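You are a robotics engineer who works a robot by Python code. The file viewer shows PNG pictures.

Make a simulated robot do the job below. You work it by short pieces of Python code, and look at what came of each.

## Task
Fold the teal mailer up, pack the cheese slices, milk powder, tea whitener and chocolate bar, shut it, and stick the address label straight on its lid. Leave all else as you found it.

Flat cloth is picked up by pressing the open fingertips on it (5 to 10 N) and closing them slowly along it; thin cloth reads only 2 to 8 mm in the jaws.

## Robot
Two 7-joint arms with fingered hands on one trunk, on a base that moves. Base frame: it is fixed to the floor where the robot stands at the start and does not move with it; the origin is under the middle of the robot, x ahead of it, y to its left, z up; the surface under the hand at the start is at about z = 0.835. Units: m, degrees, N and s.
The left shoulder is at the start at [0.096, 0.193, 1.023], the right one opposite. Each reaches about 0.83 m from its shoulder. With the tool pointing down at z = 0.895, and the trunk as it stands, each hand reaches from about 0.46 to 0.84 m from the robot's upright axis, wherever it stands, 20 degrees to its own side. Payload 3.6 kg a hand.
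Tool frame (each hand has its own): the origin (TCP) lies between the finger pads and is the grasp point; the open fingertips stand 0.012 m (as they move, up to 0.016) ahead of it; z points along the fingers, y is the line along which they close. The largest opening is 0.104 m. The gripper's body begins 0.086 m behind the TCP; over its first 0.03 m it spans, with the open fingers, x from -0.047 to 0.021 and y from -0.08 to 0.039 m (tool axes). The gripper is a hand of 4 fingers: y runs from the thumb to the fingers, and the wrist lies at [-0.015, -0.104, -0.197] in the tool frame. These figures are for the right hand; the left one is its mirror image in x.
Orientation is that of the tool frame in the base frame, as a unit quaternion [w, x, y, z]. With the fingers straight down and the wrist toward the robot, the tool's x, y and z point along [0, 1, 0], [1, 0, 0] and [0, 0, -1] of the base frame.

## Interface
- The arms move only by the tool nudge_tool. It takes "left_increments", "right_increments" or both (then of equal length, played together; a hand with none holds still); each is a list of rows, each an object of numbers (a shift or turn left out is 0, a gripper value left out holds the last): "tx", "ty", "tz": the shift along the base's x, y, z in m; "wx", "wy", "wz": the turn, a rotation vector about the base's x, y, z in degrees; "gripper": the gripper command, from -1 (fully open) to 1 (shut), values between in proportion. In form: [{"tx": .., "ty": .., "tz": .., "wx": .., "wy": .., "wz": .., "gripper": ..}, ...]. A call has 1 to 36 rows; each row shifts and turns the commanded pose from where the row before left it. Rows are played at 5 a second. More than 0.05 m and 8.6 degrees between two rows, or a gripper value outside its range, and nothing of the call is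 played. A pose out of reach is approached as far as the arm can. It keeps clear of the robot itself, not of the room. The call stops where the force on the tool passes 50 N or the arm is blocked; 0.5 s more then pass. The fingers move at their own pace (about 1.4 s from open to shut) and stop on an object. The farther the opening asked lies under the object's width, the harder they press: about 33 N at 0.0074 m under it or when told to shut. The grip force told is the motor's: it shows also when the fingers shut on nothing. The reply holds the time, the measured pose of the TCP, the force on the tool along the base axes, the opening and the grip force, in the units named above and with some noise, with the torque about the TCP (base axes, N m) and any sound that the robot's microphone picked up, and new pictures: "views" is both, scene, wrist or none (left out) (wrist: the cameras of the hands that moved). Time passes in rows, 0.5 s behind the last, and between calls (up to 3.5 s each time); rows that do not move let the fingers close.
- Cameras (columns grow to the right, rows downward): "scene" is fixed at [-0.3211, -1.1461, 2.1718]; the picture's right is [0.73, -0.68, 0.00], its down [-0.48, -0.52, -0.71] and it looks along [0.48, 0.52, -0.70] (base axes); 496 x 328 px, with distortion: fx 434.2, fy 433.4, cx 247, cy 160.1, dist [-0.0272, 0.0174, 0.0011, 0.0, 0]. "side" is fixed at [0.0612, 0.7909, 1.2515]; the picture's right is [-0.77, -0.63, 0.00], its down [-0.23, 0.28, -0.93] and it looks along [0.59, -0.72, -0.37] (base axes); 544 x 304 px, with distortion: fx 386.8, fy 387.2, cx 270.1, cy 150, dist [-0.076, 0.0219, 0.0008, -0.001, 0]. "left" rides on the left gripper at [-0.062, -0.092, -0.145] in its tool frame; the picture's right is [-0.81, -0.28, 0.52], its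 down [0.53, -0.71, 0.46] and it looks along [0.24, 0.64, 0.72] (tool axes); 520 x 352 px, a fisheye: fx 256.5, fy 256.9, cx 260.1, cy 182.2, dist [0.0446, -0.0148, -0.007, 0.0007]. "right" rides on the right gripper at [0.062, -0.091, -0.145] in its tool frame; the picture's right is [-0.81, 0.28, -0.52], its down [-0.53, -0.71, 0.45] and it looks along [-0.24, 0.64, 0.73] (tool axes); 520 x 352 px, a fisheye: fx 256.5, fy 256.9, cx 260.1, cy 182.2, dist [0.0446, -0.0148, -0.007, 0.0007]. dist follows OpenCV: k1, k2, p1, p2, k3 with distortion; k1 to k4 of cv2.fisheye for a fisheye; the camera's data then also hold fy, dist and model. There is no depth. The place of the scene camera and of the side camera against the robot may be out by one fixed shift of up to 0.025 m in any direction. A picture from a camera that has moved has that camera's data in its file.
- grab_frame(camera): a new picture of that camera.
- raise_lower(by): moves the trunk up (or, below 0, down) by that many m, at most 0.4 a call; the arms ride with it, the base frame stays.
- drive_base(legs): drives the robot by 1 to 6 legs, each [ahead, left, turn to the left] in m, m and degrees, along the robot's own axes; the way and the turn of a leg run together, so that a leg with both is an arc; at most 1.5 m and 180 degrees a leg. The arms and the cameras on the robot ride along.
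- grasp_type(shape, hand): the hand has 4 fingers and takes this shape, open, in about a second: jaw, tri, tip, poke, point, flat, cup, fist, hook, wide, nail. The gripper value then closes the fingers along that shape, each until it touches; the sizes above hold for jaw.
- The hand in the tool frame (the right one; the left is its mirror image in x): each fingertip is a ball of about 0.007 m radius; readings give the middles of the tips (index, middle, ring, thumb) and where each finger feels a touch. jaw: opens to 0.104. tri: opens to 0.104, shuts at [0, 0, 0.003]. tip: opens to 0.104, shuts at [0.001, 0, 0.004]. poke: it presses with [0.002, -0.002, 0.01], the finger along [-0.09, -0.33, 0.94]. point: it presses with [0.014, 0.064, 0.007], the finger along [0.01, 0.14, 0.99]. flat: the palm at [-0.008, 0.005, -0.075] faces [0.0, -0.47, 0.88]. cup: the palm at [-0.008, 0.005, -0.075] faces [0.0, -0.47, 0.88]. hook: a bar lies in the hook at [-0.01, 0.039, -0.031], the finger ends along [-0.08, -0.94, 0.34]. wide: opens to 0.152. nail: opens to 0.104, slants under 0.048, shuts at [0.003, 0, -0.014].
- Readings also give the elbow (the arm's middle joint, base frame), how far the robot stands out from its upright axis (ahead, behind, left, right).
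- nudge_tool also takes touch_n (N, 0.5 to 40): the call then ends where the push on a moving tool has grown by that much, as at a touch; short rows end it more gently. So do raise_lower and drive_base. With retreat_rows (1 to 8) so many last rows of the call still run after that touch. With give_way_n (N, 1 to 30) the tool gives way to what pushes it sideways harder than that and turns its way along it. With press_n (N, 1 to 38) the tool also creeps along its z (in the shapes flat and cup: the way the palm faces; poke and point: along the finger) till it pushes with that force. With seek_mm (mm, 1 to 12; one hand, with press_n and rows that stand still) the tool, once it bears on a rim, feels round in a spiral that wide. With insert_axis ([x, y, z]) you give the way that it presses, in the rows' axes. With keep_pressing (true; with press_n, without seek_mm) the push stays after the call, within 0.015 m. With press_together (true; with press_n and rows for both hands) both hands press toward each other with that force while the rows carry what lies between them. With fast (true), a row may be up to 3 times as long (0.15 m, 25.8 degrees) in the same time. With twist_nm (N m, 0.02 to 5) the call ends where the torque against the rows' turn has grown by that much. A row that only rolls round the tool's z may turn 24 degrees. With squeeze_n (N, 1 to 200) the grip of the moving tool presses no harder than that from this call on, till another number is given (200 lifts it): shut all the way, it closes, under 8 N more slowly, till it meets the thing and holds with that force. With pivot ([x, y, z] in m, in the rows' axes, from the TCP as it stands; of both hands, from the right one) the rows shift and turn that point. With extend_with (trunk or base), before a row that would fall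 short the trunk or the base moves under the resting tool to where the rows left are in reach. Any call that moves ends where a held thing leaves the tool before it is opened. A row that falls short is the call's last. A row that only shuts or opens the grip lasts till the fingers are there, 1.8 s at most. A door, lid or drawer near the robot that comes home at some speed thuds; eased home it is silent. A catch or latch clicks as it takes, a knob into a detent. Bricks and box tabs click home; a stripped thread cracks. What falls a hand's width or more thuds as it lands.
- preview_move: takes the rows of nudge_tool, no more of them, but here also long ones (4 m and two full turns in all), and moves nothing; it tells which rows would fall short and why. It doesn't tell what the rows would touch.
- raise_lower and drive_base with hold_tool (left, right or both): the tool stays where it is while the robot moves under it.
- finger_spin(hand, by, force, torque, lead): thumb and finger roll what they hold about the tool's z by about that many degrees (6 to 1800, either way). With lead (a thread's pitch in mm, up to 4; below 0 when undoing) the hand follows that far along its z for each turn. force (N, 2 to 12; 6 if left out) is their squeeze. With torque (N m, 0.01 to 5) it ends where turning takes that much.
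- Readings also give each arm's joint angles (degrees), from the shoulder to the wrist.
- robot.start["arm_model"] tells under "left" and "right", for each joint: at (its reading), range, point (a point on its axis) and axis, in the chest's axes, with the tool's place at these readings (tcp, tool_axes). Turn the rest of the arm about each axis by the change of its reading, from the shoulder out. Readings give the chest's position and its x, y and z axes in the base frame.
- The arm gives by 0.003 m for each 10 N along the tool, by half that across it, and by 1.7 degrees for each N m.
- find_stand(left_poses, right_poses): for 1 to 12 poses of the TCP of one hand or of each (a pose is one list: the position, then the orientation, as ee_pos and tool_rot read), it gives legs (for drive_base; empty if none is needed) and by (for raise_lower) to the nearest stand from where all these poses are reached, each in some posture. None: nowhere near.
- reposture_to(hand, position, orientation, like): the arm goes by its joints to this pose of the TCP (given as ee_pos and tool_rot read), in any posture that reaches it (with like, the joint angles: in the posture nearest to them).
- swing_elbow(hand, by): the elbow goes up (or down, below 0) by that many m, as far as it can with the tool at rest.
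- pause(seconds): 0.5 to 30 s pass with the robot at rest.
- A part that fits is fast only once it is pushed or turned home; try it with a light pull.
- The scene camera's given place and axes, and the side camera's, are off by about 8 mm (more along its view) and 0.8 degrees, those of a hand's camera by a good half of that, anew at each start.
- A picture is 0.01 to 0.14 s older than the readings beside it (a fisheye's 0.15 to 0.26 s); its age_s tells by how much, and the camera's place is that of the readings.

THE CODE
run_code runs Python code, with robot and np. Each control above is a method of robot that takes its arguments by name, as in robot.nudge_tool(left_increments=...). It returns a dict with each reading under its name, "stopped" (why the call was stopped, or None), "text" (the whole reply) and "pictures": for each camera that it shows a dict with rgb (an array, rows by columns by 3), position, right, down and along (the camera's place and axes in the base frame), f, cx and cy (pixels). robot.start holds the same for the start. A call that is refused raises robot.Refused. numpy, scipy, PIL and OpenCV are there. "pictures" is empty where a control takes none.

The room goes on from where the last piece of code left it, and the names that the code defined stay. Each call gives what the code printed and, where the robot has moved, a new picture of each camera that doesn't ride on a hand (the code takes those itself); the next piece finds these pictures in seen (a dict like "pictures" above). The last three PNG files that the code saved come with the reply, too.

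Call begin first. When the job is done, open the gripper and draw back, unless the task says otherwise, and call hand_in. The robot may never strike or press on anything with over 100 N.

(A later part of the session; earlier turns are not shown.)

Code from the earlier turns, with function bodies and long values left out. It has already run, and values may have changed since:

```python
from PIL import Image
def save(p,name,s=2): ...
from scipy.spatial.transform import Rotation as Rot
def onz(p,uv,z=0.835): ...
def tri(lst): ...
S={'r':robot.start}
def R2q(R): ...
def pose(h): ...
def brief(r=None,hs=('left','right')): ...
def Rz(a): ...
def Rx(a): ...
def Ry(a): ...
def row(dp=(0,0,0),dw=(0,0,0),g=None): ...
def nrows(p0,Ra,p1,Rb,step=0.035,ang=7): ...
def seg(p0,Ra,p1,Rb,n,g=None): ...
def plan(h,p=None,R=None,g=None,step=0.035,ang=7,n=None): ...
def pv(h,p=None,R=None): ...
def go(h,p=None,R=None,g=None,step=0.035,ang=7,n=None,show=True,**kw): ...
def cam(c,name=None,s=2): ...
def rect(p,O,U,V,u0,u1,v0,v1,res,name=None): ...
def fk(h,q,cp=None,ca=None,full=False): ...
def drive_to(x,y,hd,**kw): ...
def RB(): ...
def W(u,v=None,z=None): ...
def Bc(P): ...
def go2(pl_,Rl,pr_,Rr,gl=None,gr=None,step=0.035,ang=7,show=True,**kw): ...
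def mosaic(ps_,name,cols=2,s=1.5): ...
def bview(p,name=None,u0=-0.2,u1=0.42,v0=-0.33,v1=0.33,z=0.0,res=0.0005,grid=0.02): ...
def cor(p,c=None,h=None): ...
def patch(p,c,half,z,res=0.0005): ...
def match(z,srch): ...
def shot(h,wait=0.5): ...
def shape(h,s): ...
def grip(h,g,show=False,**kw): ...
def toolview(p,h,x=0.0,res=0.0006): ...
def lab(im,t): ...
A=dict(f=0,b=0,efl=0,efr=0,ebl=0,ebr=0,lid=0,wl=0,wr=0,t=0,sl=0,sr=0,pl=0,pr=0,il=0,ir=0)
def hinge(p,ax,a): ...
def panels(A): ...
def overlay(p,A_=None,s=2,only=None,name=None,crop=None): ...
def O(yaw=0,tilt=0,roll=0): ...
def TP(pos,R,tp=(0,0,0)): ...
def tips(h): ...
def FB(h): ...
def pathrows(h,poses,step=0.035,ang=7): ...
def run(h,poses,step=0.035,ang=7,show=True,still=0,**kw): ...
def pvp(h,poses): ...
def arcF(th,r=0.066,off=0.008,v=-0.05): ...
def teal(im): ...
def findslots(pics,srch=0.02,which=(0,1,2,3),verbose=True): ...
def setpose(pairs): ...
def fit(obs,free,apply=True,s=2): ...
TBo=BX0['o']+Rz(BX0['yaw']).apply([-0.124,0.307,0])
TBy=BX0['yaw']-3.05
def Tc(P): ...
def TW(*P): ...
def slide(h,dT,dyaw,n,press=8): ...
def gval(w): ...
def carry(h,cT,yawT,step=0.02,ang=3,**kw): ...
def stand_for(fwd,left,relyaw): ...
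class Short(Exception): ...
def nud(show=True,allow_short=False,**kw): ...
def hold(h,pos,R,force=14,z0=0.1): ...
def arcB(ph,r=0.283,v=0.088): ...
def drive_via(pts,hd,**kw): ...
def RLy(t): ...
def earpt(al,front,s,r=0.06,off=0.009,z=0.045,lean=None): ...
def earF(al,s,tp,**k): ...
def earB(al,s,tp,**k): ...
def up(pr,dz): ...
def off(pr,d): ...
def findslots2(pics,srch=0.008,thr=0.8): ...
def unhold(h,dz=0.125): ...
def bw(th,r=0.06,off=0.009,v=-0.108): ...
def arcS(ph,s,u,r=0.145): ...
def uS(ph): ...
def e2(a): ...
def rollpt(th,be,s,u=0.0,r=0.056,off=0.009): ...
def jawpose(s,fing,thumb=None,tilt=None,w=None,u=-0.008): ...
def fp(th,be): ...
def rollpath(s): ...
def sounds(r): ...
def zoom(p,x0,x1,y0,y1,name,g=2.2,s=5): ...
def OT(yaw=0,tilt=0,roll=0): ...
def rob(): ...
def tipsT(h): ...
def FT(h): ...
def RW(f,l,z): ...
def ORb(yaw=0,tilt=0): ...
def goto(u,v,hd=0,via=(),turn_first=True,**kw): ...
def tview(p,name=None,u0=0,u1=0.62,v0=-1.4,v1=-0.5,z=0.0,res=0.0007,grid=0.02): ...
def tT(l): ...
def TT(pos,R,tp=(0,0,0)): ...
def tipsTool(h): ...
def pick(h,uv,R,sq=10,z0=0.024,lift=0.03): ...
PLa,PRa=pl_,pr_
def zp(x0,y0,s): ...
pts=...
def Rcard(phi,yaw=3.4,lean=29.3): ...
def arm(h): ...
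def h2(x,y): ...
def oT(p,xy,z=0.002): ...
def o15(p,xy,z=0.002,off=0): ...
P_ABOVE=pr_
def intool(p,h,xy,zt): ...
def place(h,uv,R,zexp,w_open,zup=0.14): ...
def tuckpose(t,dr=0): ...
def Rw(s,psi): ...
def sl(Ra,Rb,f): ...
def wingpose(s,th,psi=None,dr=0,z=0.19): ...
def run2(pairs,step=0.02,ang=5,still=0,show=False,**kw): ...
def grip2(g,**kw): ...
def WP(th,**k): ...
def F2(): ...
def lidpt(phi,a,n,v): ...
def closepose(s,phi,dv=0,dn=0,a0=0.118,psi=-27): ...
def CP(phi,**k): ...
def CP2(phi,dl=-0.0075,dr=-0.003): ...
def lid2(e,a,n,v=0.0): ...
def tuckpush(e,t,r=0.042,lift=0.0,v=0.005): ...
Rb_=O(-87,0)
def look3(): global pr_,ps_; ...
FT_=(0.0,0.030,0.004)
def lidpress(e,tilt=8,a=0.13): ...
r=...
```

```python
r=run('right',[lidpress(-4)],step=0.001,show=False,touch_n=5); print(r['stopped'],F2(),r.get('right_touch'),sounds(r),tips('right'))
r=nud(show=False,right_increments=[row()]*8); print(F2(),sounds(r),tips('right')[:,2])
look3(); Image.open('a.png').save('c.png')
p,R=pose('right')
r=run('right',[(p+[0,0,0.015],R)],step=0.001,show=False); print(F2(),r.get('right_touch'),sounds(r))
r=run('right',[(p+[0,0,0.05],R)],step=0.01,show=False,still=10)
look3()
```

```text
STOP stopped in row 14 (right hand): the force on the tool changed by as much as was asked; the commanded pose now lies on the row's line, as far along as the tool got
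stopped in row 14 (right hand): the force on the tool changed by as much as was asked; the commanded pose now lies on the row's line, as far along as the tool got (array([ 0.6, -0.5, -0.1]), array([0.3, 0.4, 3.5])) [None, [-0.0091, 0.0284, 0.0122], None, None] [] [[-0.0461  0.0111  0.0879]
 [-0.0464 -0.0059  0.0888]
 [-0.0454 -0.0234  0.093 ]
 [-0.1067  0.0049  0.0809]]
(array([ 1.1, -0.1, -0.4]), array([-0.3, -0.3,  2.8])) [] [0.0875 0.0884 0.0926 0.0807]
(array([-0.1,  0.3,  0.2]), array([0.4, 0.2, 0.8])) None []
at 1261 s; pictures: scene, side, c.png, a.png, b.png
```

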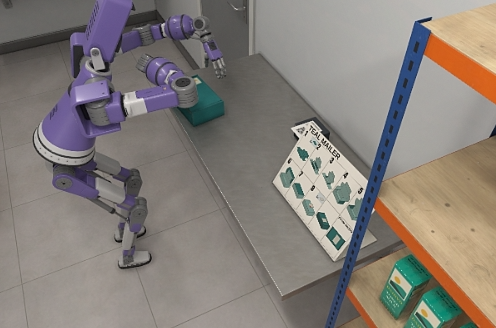

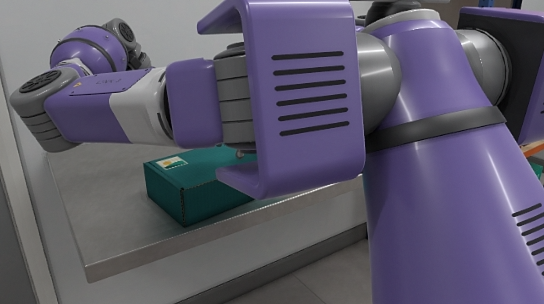

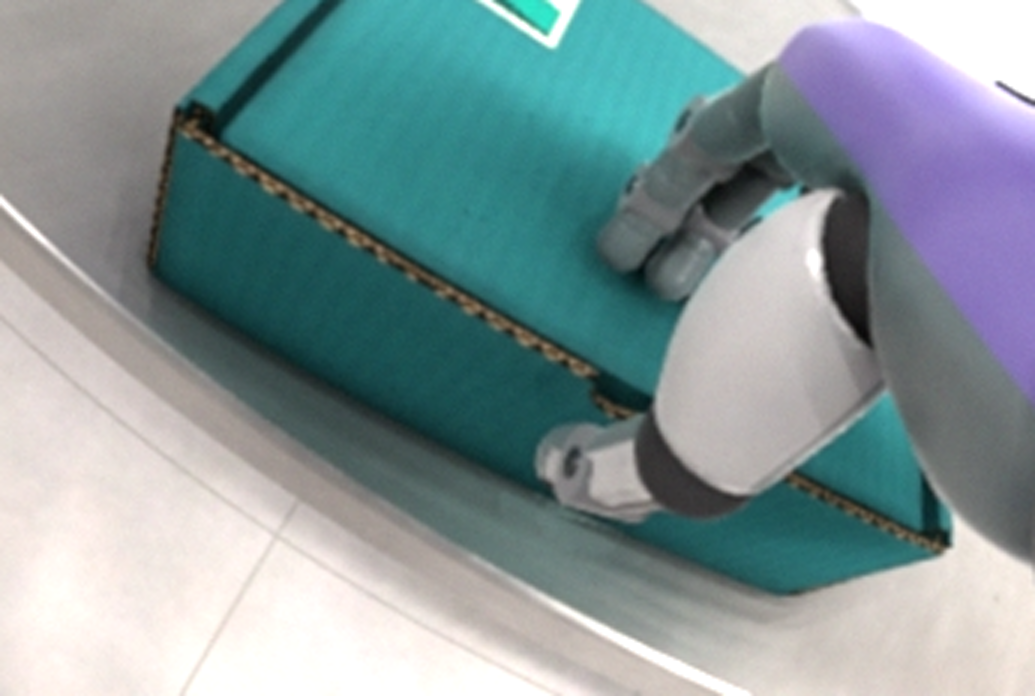

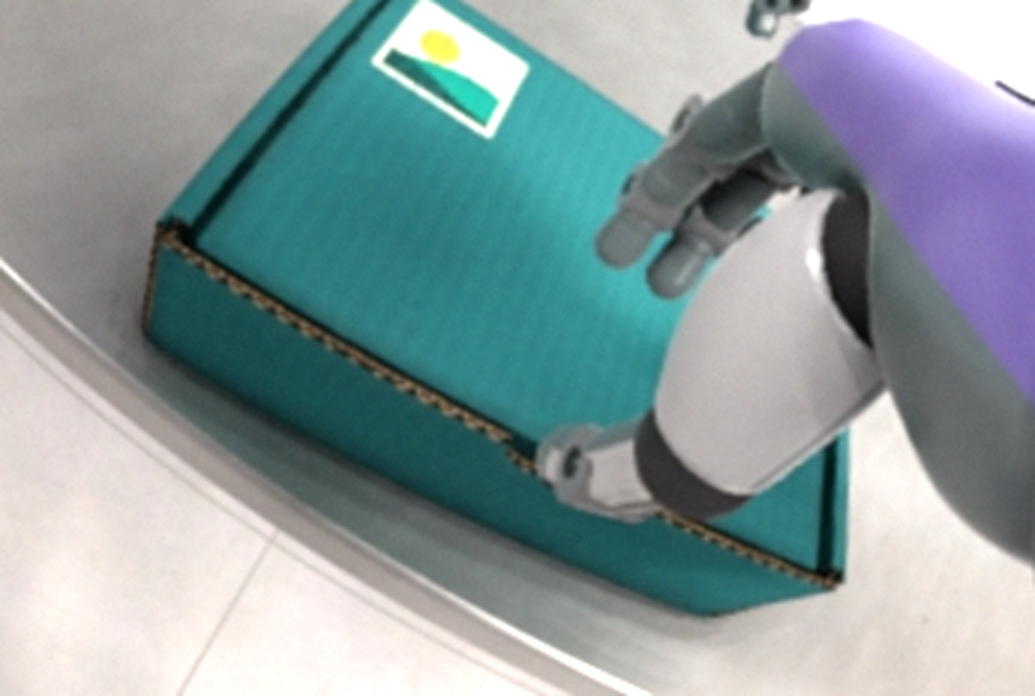

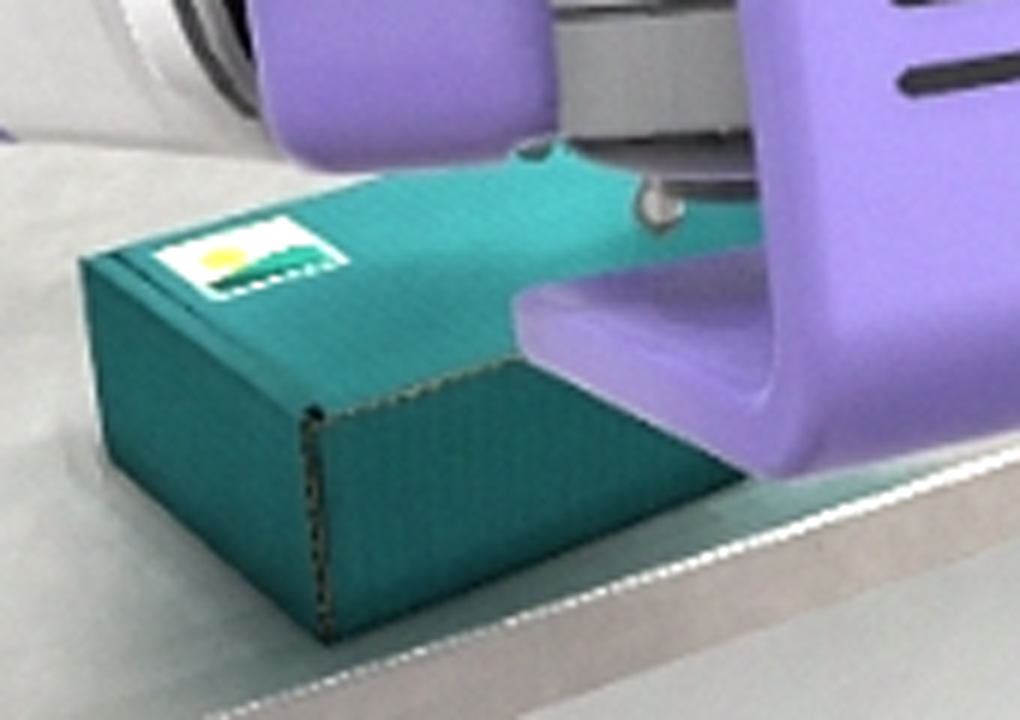

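```python
A.update(lid=92,t=90,wl=90,wr=90,b=88,f=87)
# card plane at the time of P_ABOVE
BLc=TW(0.1557,-0.6753,0.005); yawc=5.9
Uc=Rz(TBy+yawc).apply([0,-1,0]); Vc=Rz(TBy+yawc).apply([np.sin(np.radians(30.5)),0,np.cos(np.radians(30.5))])
im=rect(P_ABOVE,BLc+Vc*0.15,Uc,-Vc,0.16,0.43,0,0.16,0.0002,'a.png')
print(im.shape)
```

```text
(800, 1350, 3)
at 1261 s; pictures: a.png
```

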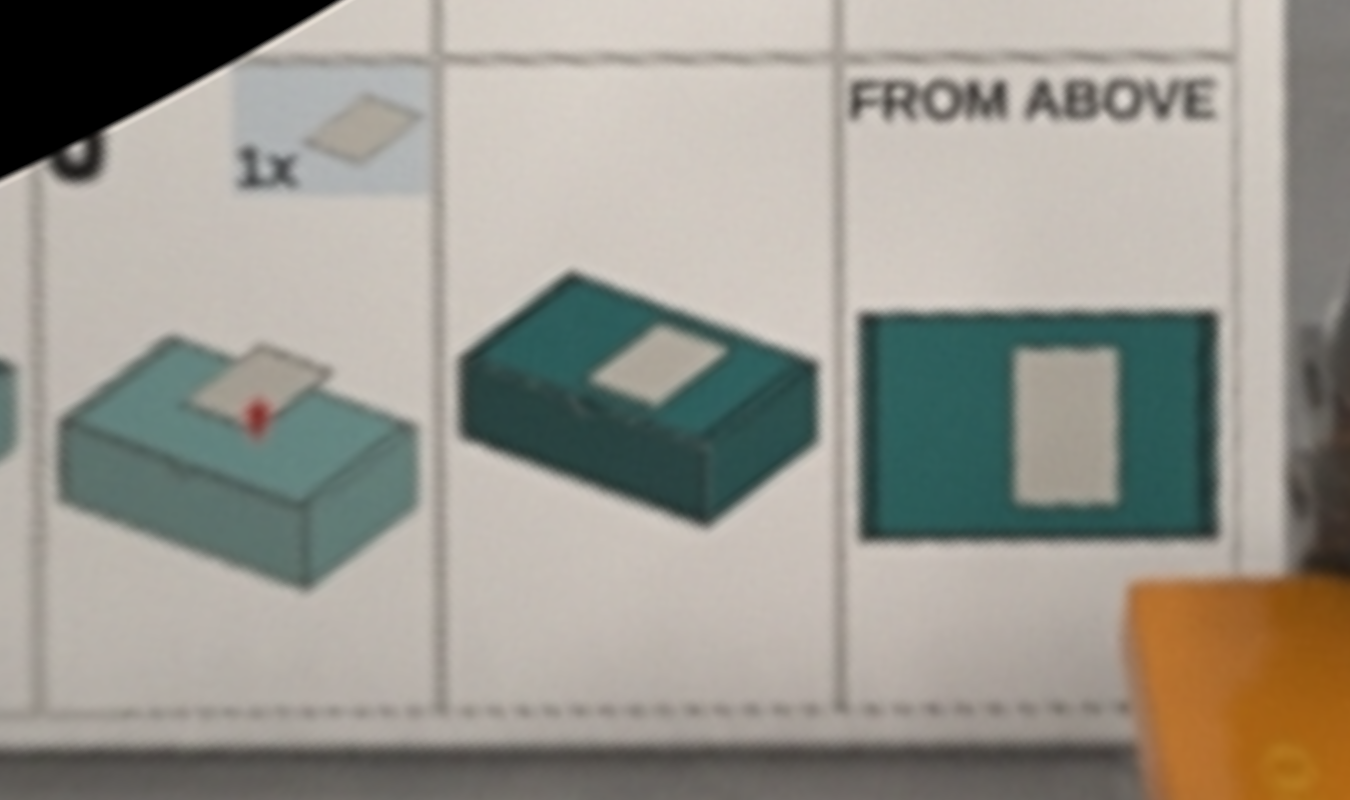

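```python
def RU(yaw=0,gam=0,roll=0,base=None):
    g=np.radians(gam); z=np.array([np.cos(g),0,-np.sin(g)]); y=np.array([-np.sin(g),0,-np.cos(g)])
    return Rz((TBy if base is None else base)+yaw)*Rx(roll)*Rot.from_matrix(np.c_[np.cross(y,z),y,z])
run('right',[(W(-0.06,-0.10,0.17),O(0,10),gval(0.035)),(TW(0.13,-0.60,0.19),OT(0,15))],step=0.025,show=False)
print(S['right_joint angles'],arm('right'))
p,R=pose('right'); ax=R.apply([0,0.601,0.799]); wr=p+R.apply([-0.015,-0.104,-0.197])
for sg in (1,-1):
    ps=[(wr+Rot.from_rotvec(ax*np.radians(sg*a)).apply(p-wr),Rot.from_rotvec(ax*np.radians(sg*a))*R) for a in range(30,181,30)]
    print(sg,fk('right',np.array(S['right_joint angles'])+[0,0,0,0,0,0,sg*30])[1].inv().__mul__(ps[0][1]).magnitude()); pvp('right',ps)
```

```text
[125.1, 63.9, -89.6, 127.3, 50.3, -65.9, 64.7] {'sh': array([-0.333, -0.55 ,  0.32 ]), 'el': array([-0.208, -0.837,  0.337]), 'wr': array([-0.022, -0.616,  0.355])}
1 0.0017327469629960686
right every row is in reach
-1 0.0008457863931633396
right every row is in reach
at 1266 s; pictures: scene, side
```

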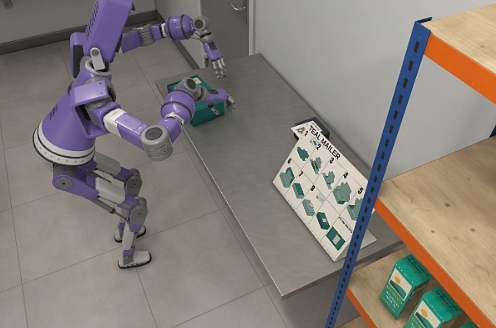

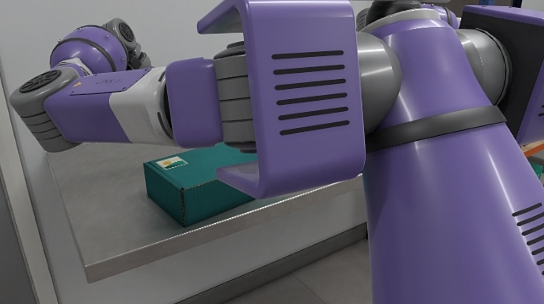

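```python
sg=-1
ps=[(wr+Rot.from_rotvec(ax*np.radians(sg*a)).apply(p-wr),Rot.from_rotvec(ax*np.radians(sg*a))*R) for a in range(30,181,30)]
run('right',ps,ang=8,show=False); print(S['right_joint angles'],Tc(pose('right')[0]))
run('left',[(W(0.10,0.05,0.17),Rb_)],step=0.02,show=False)
goto(-0.365,-0.54,0); print(Tc(pose('left')[0]),Tc(pose('right')[0]))
RL=RU(0,2)
ps=[(TW(0.33,-0.745,0.10),RL)]
if pvp('right',ps+[(TW(0.415,-0.745,0.072),RL)]): run('right',ps,step=0.02); print(arm('right'))
pl_=shot('left'); pr_=shot('right',0); save(pl_,'a.png'); save(pr_,'b.png')
```

```text
[149.6, 60.9, -117.0, 126.9, 52.5, -57.0, -107.6] [ 0.1753 -0.6287  0.2478]
[0.1131, 0.1601, -17.1] None box coords [-0.4962 -0.1899  0.0004]
rob [-0.3619 -0.5364 -0.15  ] [0.618, 0.26, 0.486, 0.523]
[ 0.1994 -0.3445  0.1714] [ 0.2224 -0.7406  0.2473]
right every row is in reach
t 1281.7 stopped: None
  right [ 0.7155 -0.2419  0.9338] F [-0.1, -0.4, -0.5] T [-0.01, 0.02, -0.01] w 0.0366 gf 0.0 J [122.9, 42.3, -118.0, 96.2, 31.2, -46.2, -90.7]
   | right joints allow a turn about the tool's z of: [350.0, -140.0]
  tips [[0.1731, -0.4797, 0.0747], [0.1748, -0.4627, 0.0741], [0.173, -0.4453, 0.0743], [0.1732, -0.4729, 0.125]] FB [-0.  -0.4 -0.5]
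{'sh': array([-0.29 , -0.731,  0.328]), 'el': array([-0.041, -0.921,  0.333]), 'wr': array([ 0.138, -0.731,  0.21 ])}
at 1283 s; pictures: scene, side, a.png, b.png
```

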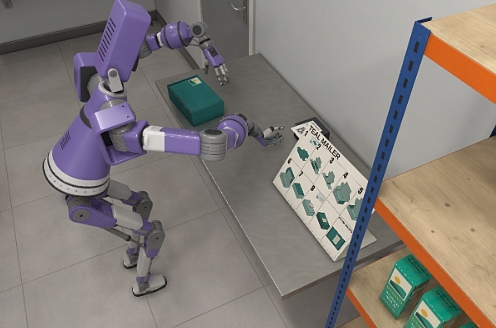

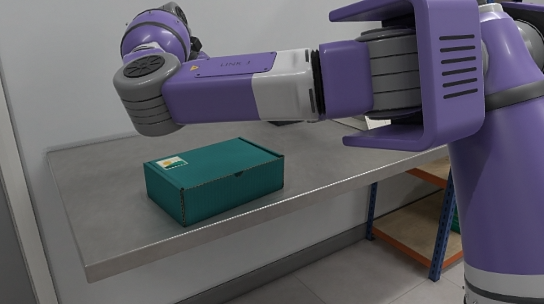

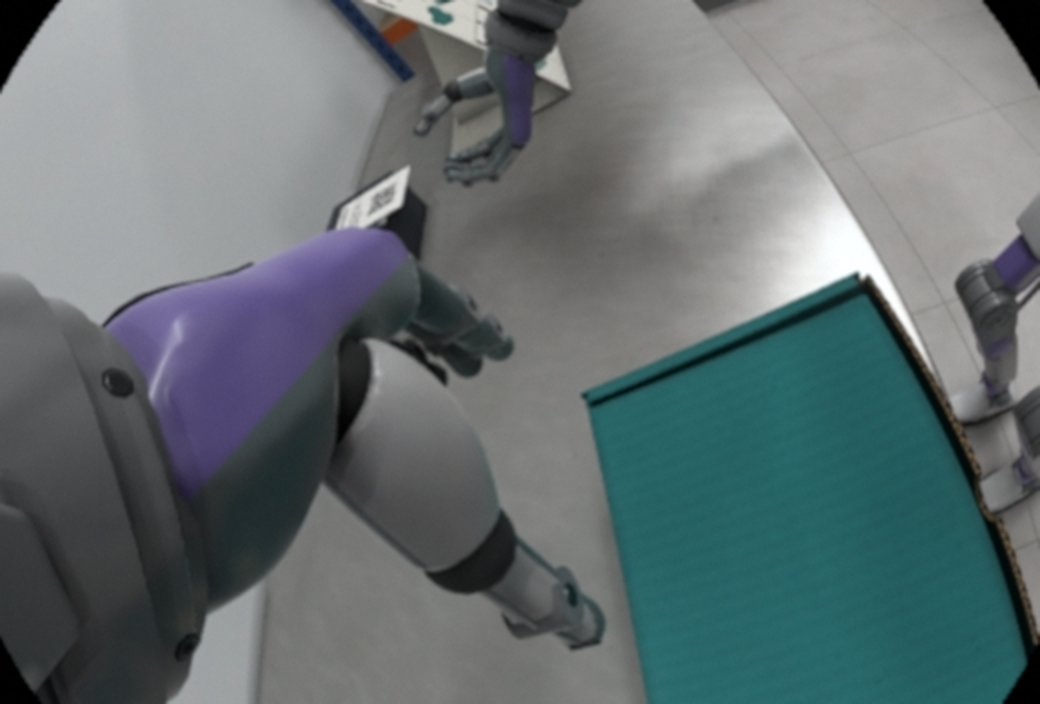

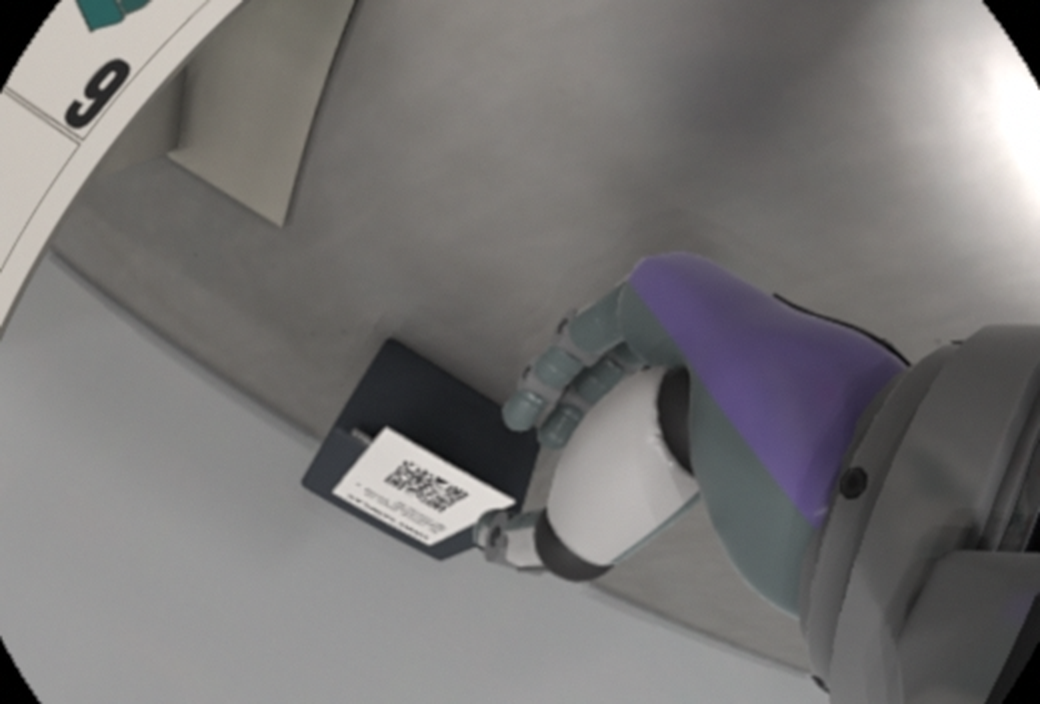

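```python
P1=pr_
run('right',[(TW(0.365,-0.765,0.085),RL)],step=0.015,show=False)
ps=[(TW(0.25,-0.52,0.13),OT(-70,25))]
if pvp('left',ps): run('left',ps,step=0.02,show=False)
pl_=shot('left'); pr_=shot('right',0); save(pl_,'a.png'); zoom(pr_,140,300,170,310,'b.png',g=1,s=6); zoom(P1,140,300,170,310,'c.png',g=1,s=6)
```

```text
left every row is in reach
at 1290 s; pictures: scene, side, a.png, b.png, c.png
```

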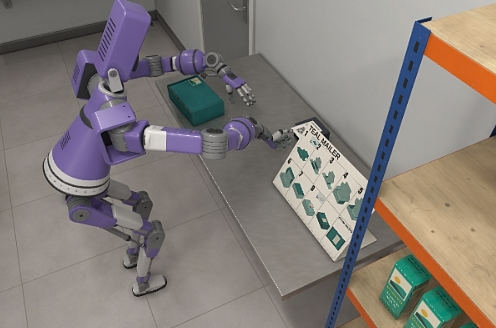

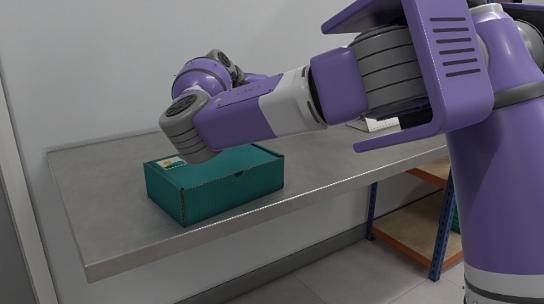

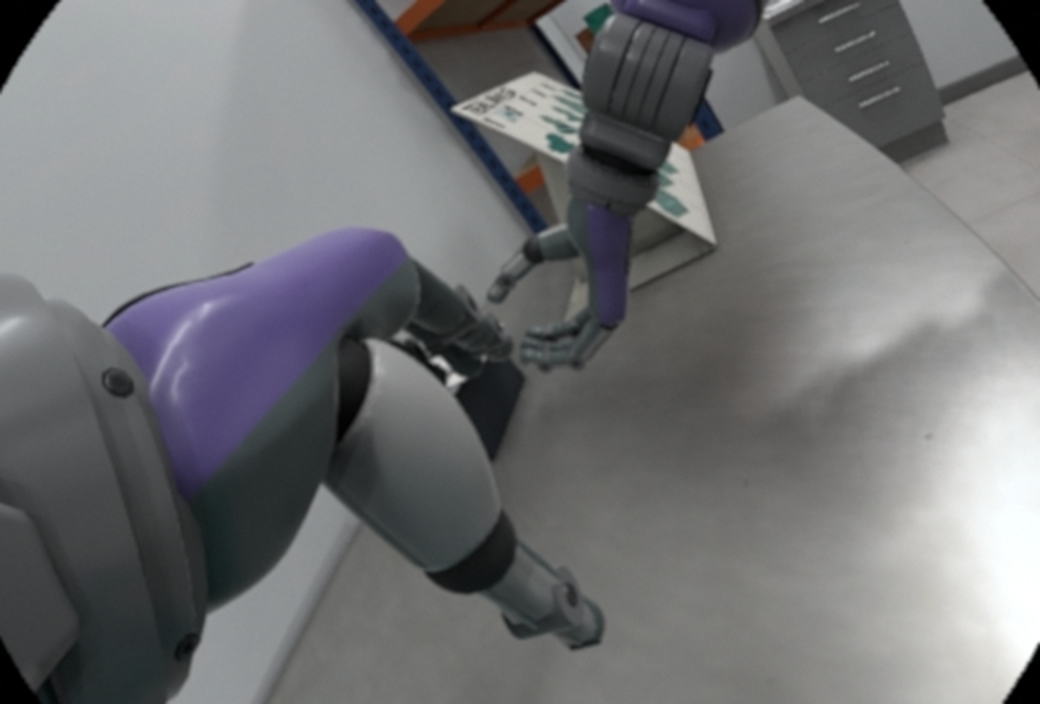

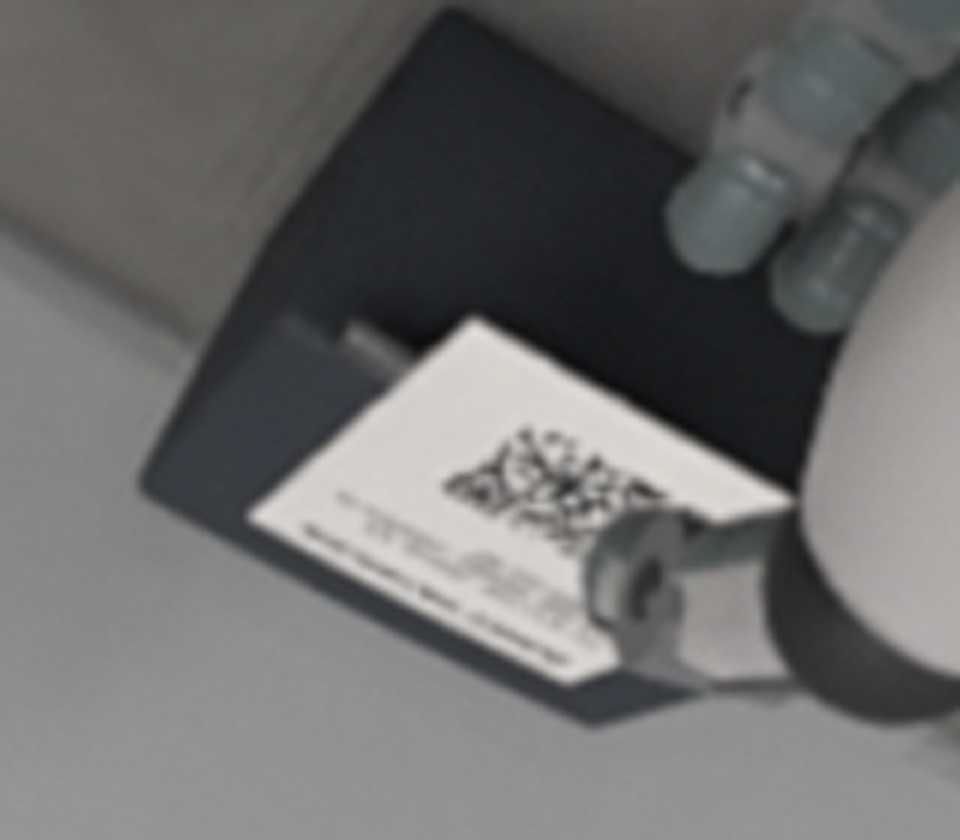

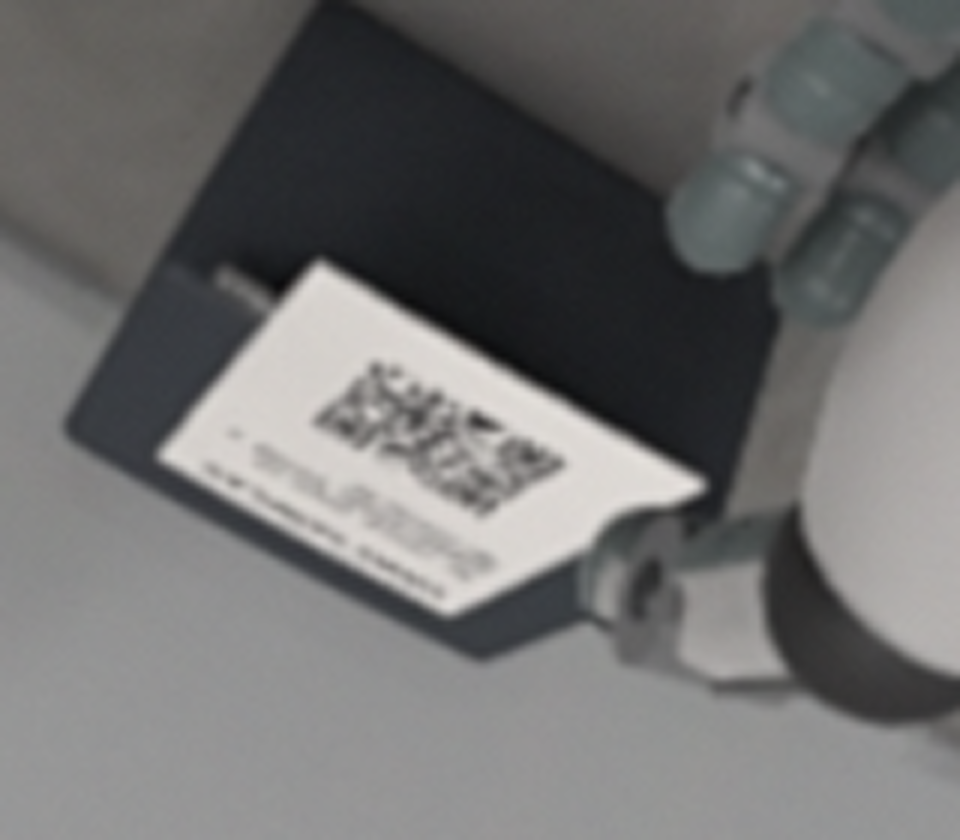

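```python
c=zp(140,170,6)
Ob={'FR':[(P1,c(320,258)),(pr_,c(473,314))],'FL':[(P1,c(712,486))],'BR':[(P1,c(154,457)),(pr_,c(245,516))],'BL':[(P1,c(450,617)),(pr_,c(572,686))]}
for k in Ob:
    for p_,xy in Ob[k]: print(k,Tc(onz(p_,[xy],TBo[2]+0.072)[0]))
    lst=Ob[k]+[(PLa,pts['lab '+k][0]),(PRa,pts['lab '+k][1])]
    X,e=tri(lst); print('  tri',Tc(X),[x.tolist() for x in e])
print(arm('left'))
```

```text
FR [ 0.4055 -0.7889  0.072 ]
FR [ 0.4065 -0.7882  0.072 ]
  tri [ 0.3998 -0.7903  0.0731] [[0.2, -2.1], [0.6, -3.0], [-1.7, -1.4], [-0.1, -0.5]]
FL [ 0.406  -0.7092  0.072 ]
  tri [ 0.3992 -0.7123  0.0725] [[0.9, -2.6], [-1.2, -1.2], [-0.1, -0.1]]
BR [ 0.5288 -0.7892  0.072 ]
BR [ 0.5292 -0.7881  0.072 ]
  tri [ 0.5147 -0.7908  0.0754] [[0.1, -1.3], [0.2, -1.5], [-0.9, -0.9], [-0.2, -0.5]]
BL [ 0.5277 -0.709   0.072 ]
BL [ 0.5291 -0.7055  0.072 ]
  tri [ 0.5126 -0.7128  0.0759] [[0.8, -0.7], [0.1, -1.6], [-0.6, -0.9], [0.2, -0.5]]
{'sh': array([-0.29 , -0.346,  0.328]), 'el': array([-0.038, -0.197,  0.216]), 'wr': array([ 0.204, -0.348,  0.264])}
at 1290 s; pictures: none, as the robot has not moved
```

```python
RL=RU(0,2); PLb=np.array([0.412,-0.755,0.076])
run('right',[(TW(0.375,PLb[1],PLb[2]),RL)],step=0.01,show=False)
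r=run('right',[(TW(PLb),RL)],step=0.004,touch_n=2,show=False); print(FT('right'),r.get('right_touch'),tipsT('right'))
pr_=shot('right'); zoom(pr_,140,340,150,330,'a.png',g=1,s=5)
for w in (0.02,0.01): r=grip('right',gval(w),squeeze_n=10); print(S['right_grip_width'],FT('right').round(1),r.get('right_touch'))
r=grip('right',1); r=nud(show=False,right_increments=[row()]*3); print(S['right_grip_width'],FT('right').round(1),r.get('right_touch'),sounds(r))
pr_=shot('right',0); zoom(pr_,140,340,150,330,'b.png',g=1,s=5)
```

```text
[ 1.6681 -0.3279 -0.5   ] None [[ 0.4149 -0.7615  0.0509]
 [ 0.4147 -0.7444  0.0503]
 [ 0.411  -0.7273  0.0505]
 [ 0.4143 -0.7548  0.1012]]
0.02 [0.5 0.1 0.9] None
0.0099 [-0.6 -0.3  0.2] None
0.0 [-1.8  0.6  0.7] [[0.0065, 0.0, 0.0037], [-0.0118, 0.0018, 0.0105], [-0.0279, -0.0004, 0.0002], [0.0004, -0.0007, 0.0029]] []
at 1302 s; pictures: scene, side, a.png, b.png
```

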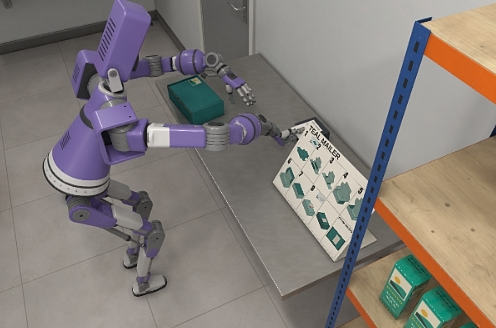

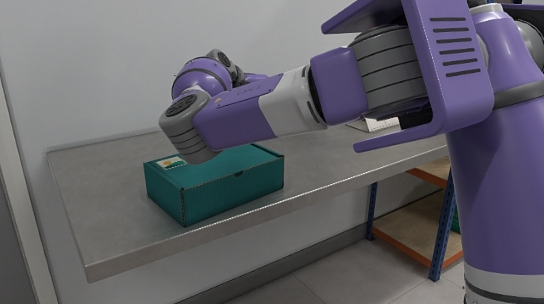

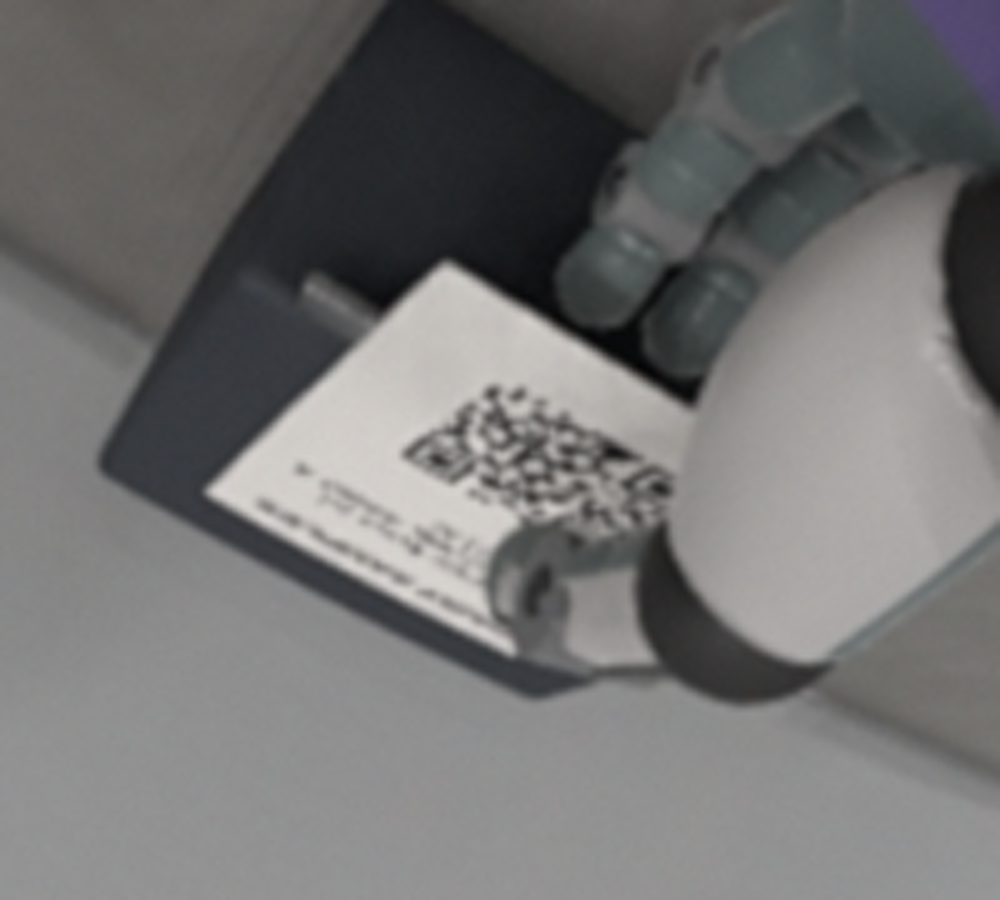

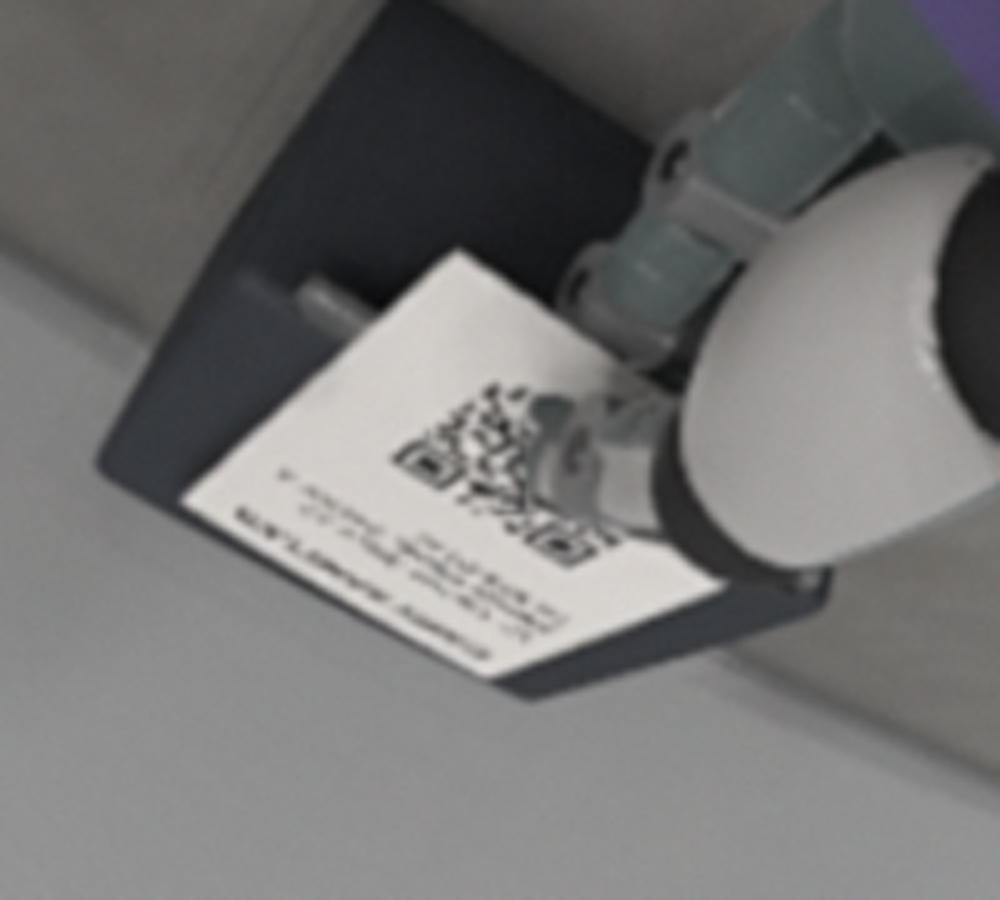

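```python
r=run('right',[(TW(PLb+[-0.003,0,0.012]),RL)],step=0.002,show=False,still=2,touch_n=5); print(FT('right').round(1),r.get('right_touch'),sounds(r))
pr_=shot('right',0); zoom(pr_,140,340,150,330,'a.png',g=1,s=5)
r=run('right',[(TW(PLb+[-0.03,0,0.04]),RL)],step=0.004,show=False,still=2,touch_n=5); print(FT('right').round(1),r.get('right_touch'),sounds(r))
pr_=shot('right',0); zoom(pr_,140,340,150,330,'b.png',g=1,s=5); pl_=shot('left',0); save(pl_,'c.png')
```

```text
STOP stopped in row 5 (right hand): the force on the tool changed by as much as was asked; the commanded pose now lies on the row's line, as far along as the tool got
[-0.8  0.5 -3. ] [[0.0061, 0.0002, 0.0036], [-0.0152, 0.0044, 0.0116], [-0.0277, -0.0016, -0.0004], [-0.0002, 0.0, 0.0037]] []
STOP stopped in row 4 (right hand): the force on the tool changed by as much as was asked; the commanded pose now lies on the row's line, as far along as the tool got
[-0.2 -0.6 -0.5] [[0.0061, 0.001, 0.0038], [-0.0098, -0.0022, 0.0041], [-0.0266, -0.0039, -0.0004], [0.0002, -0.0008, 0.004]] []
at 1308 s; pictures: scene, side, a.png, b.png, c.png
```

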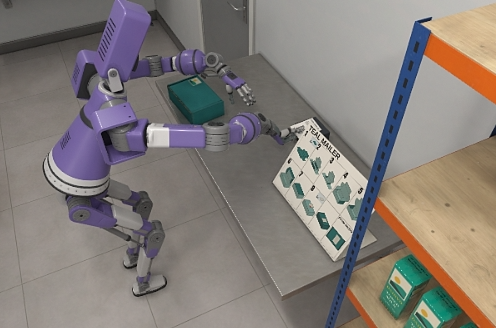

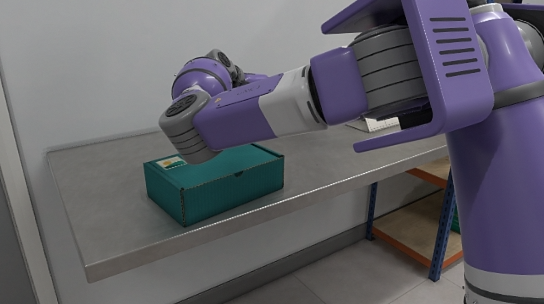

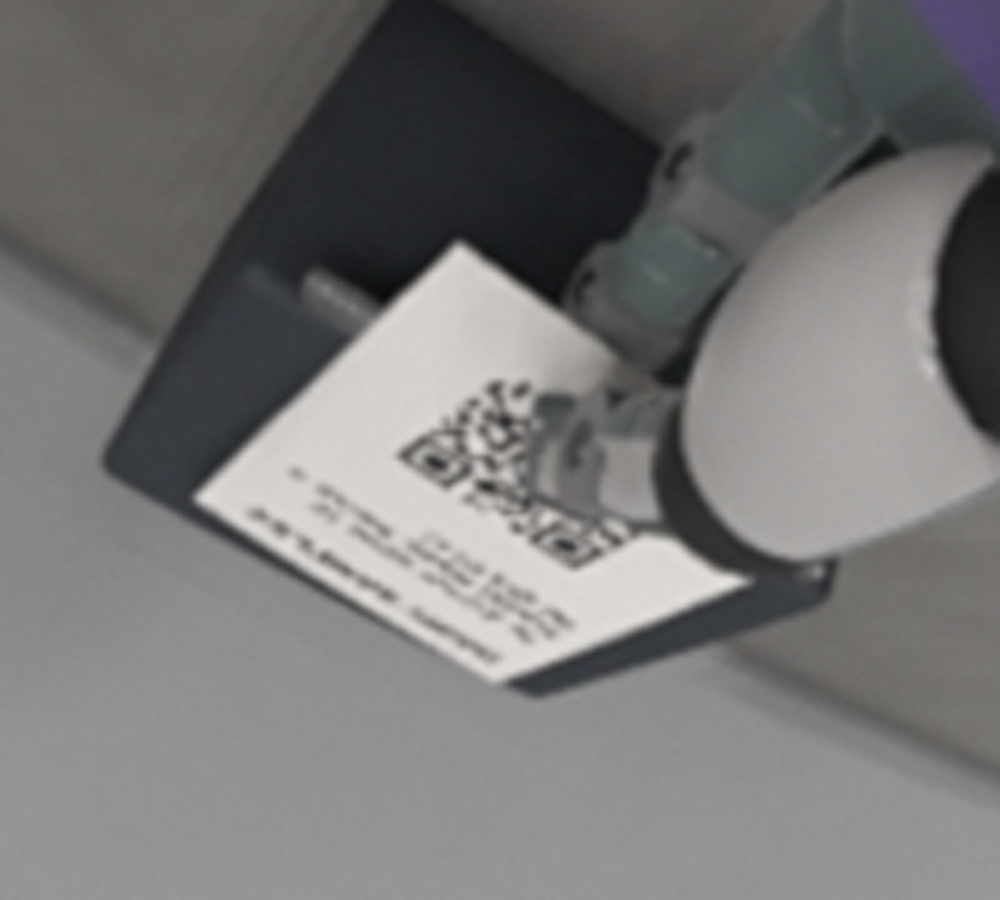

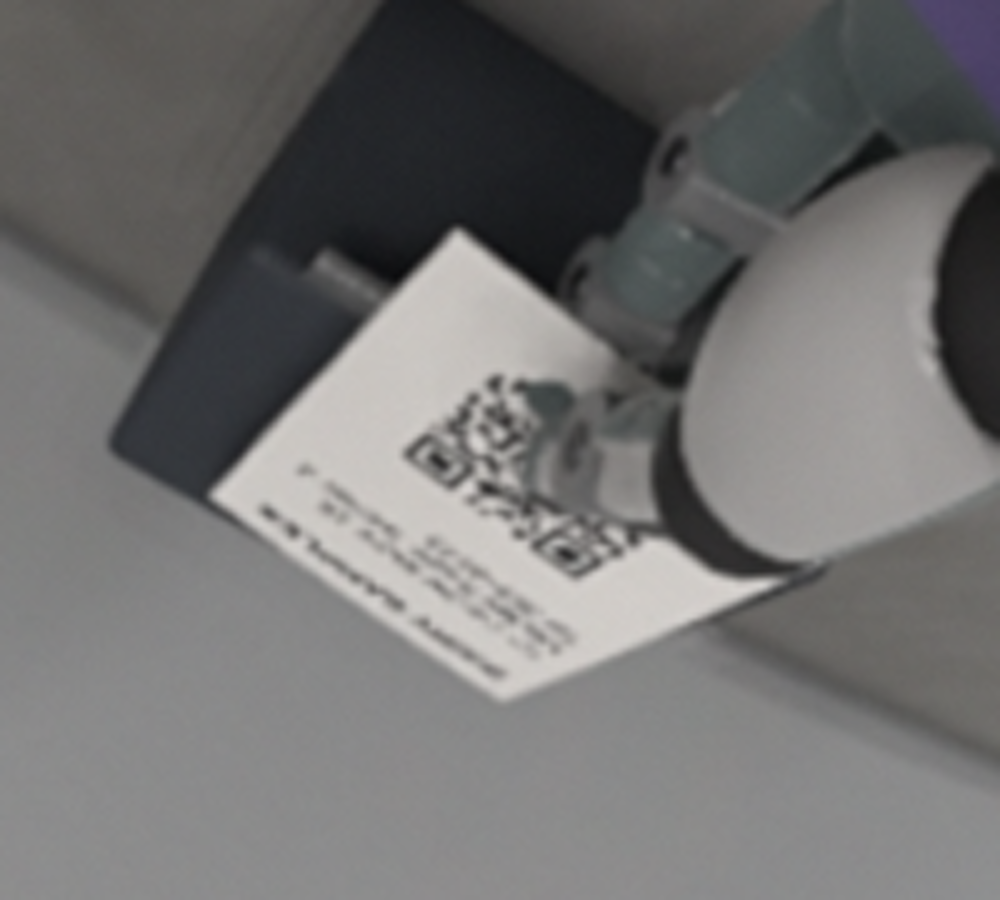

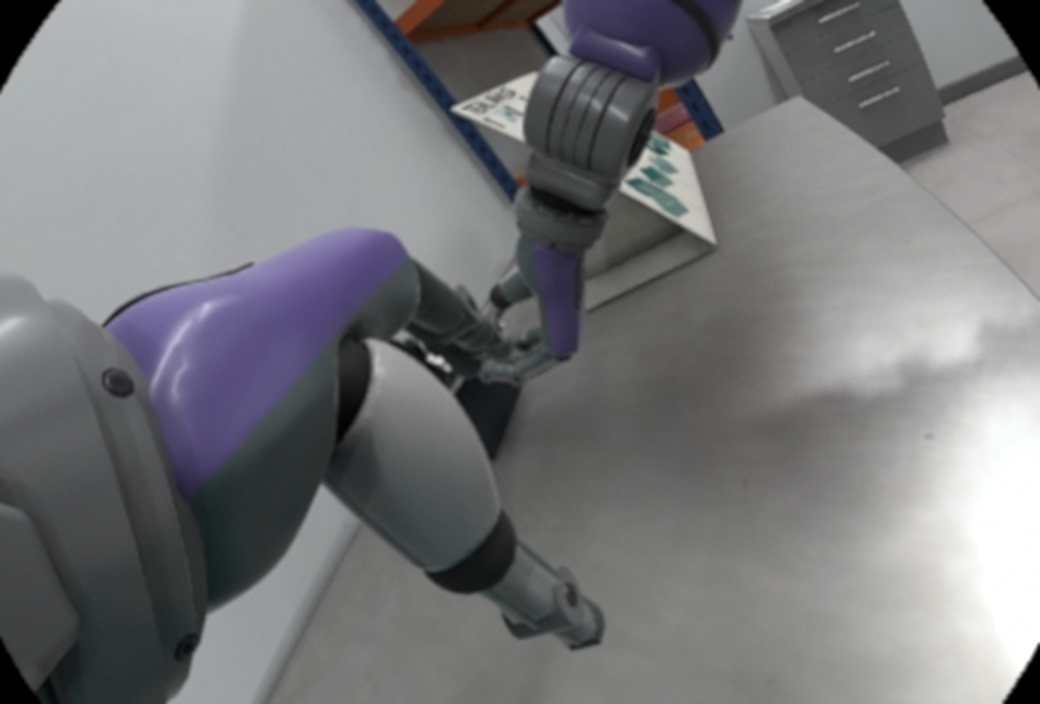

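```python
print(Tc(pose('right')[0]))
t=Tc(pose('right')[0])
r=run('right',[(TW(t+[-0.012,0,0.004]),RL),(TW(t+[-0.04,0,0.03]),RL)],step=0.004,show=False,still=2,touch_n=4); print(FT('right').round(1),r.get('right_touch'),sounds(r))
if not r['stopped']:
    run('right',[(TW(0.27,-0.745,0.15),RL)],step=0.015,show=False)
    ps=[(TW(0.24,-0.50,0.16),OT(-70,10))]
    if pvp('left',ps): run('left',ps,step=0.02,show=False)
pr_=shot('right'); zoom(pr_,140,340,150,330,'b.png',g=1,s=5); pl_=shot('left',0); save(pl_,'c.png'); save(pr_,'a.png')
```

```text
[ 0.4082 -0.7557  0.0834]
[-1.5 -0.   0.1] [[0.0056, 0.0015, 0.0049], [-0.0098, -0.0011, 0.0046], [-0.0262, -0.003, -0.0007], [-0.0013, 0.0001, 0.0024]] []
left every row is in reach
at 1319 s; pictures: scene, side, b.png, c.png, a.png
```

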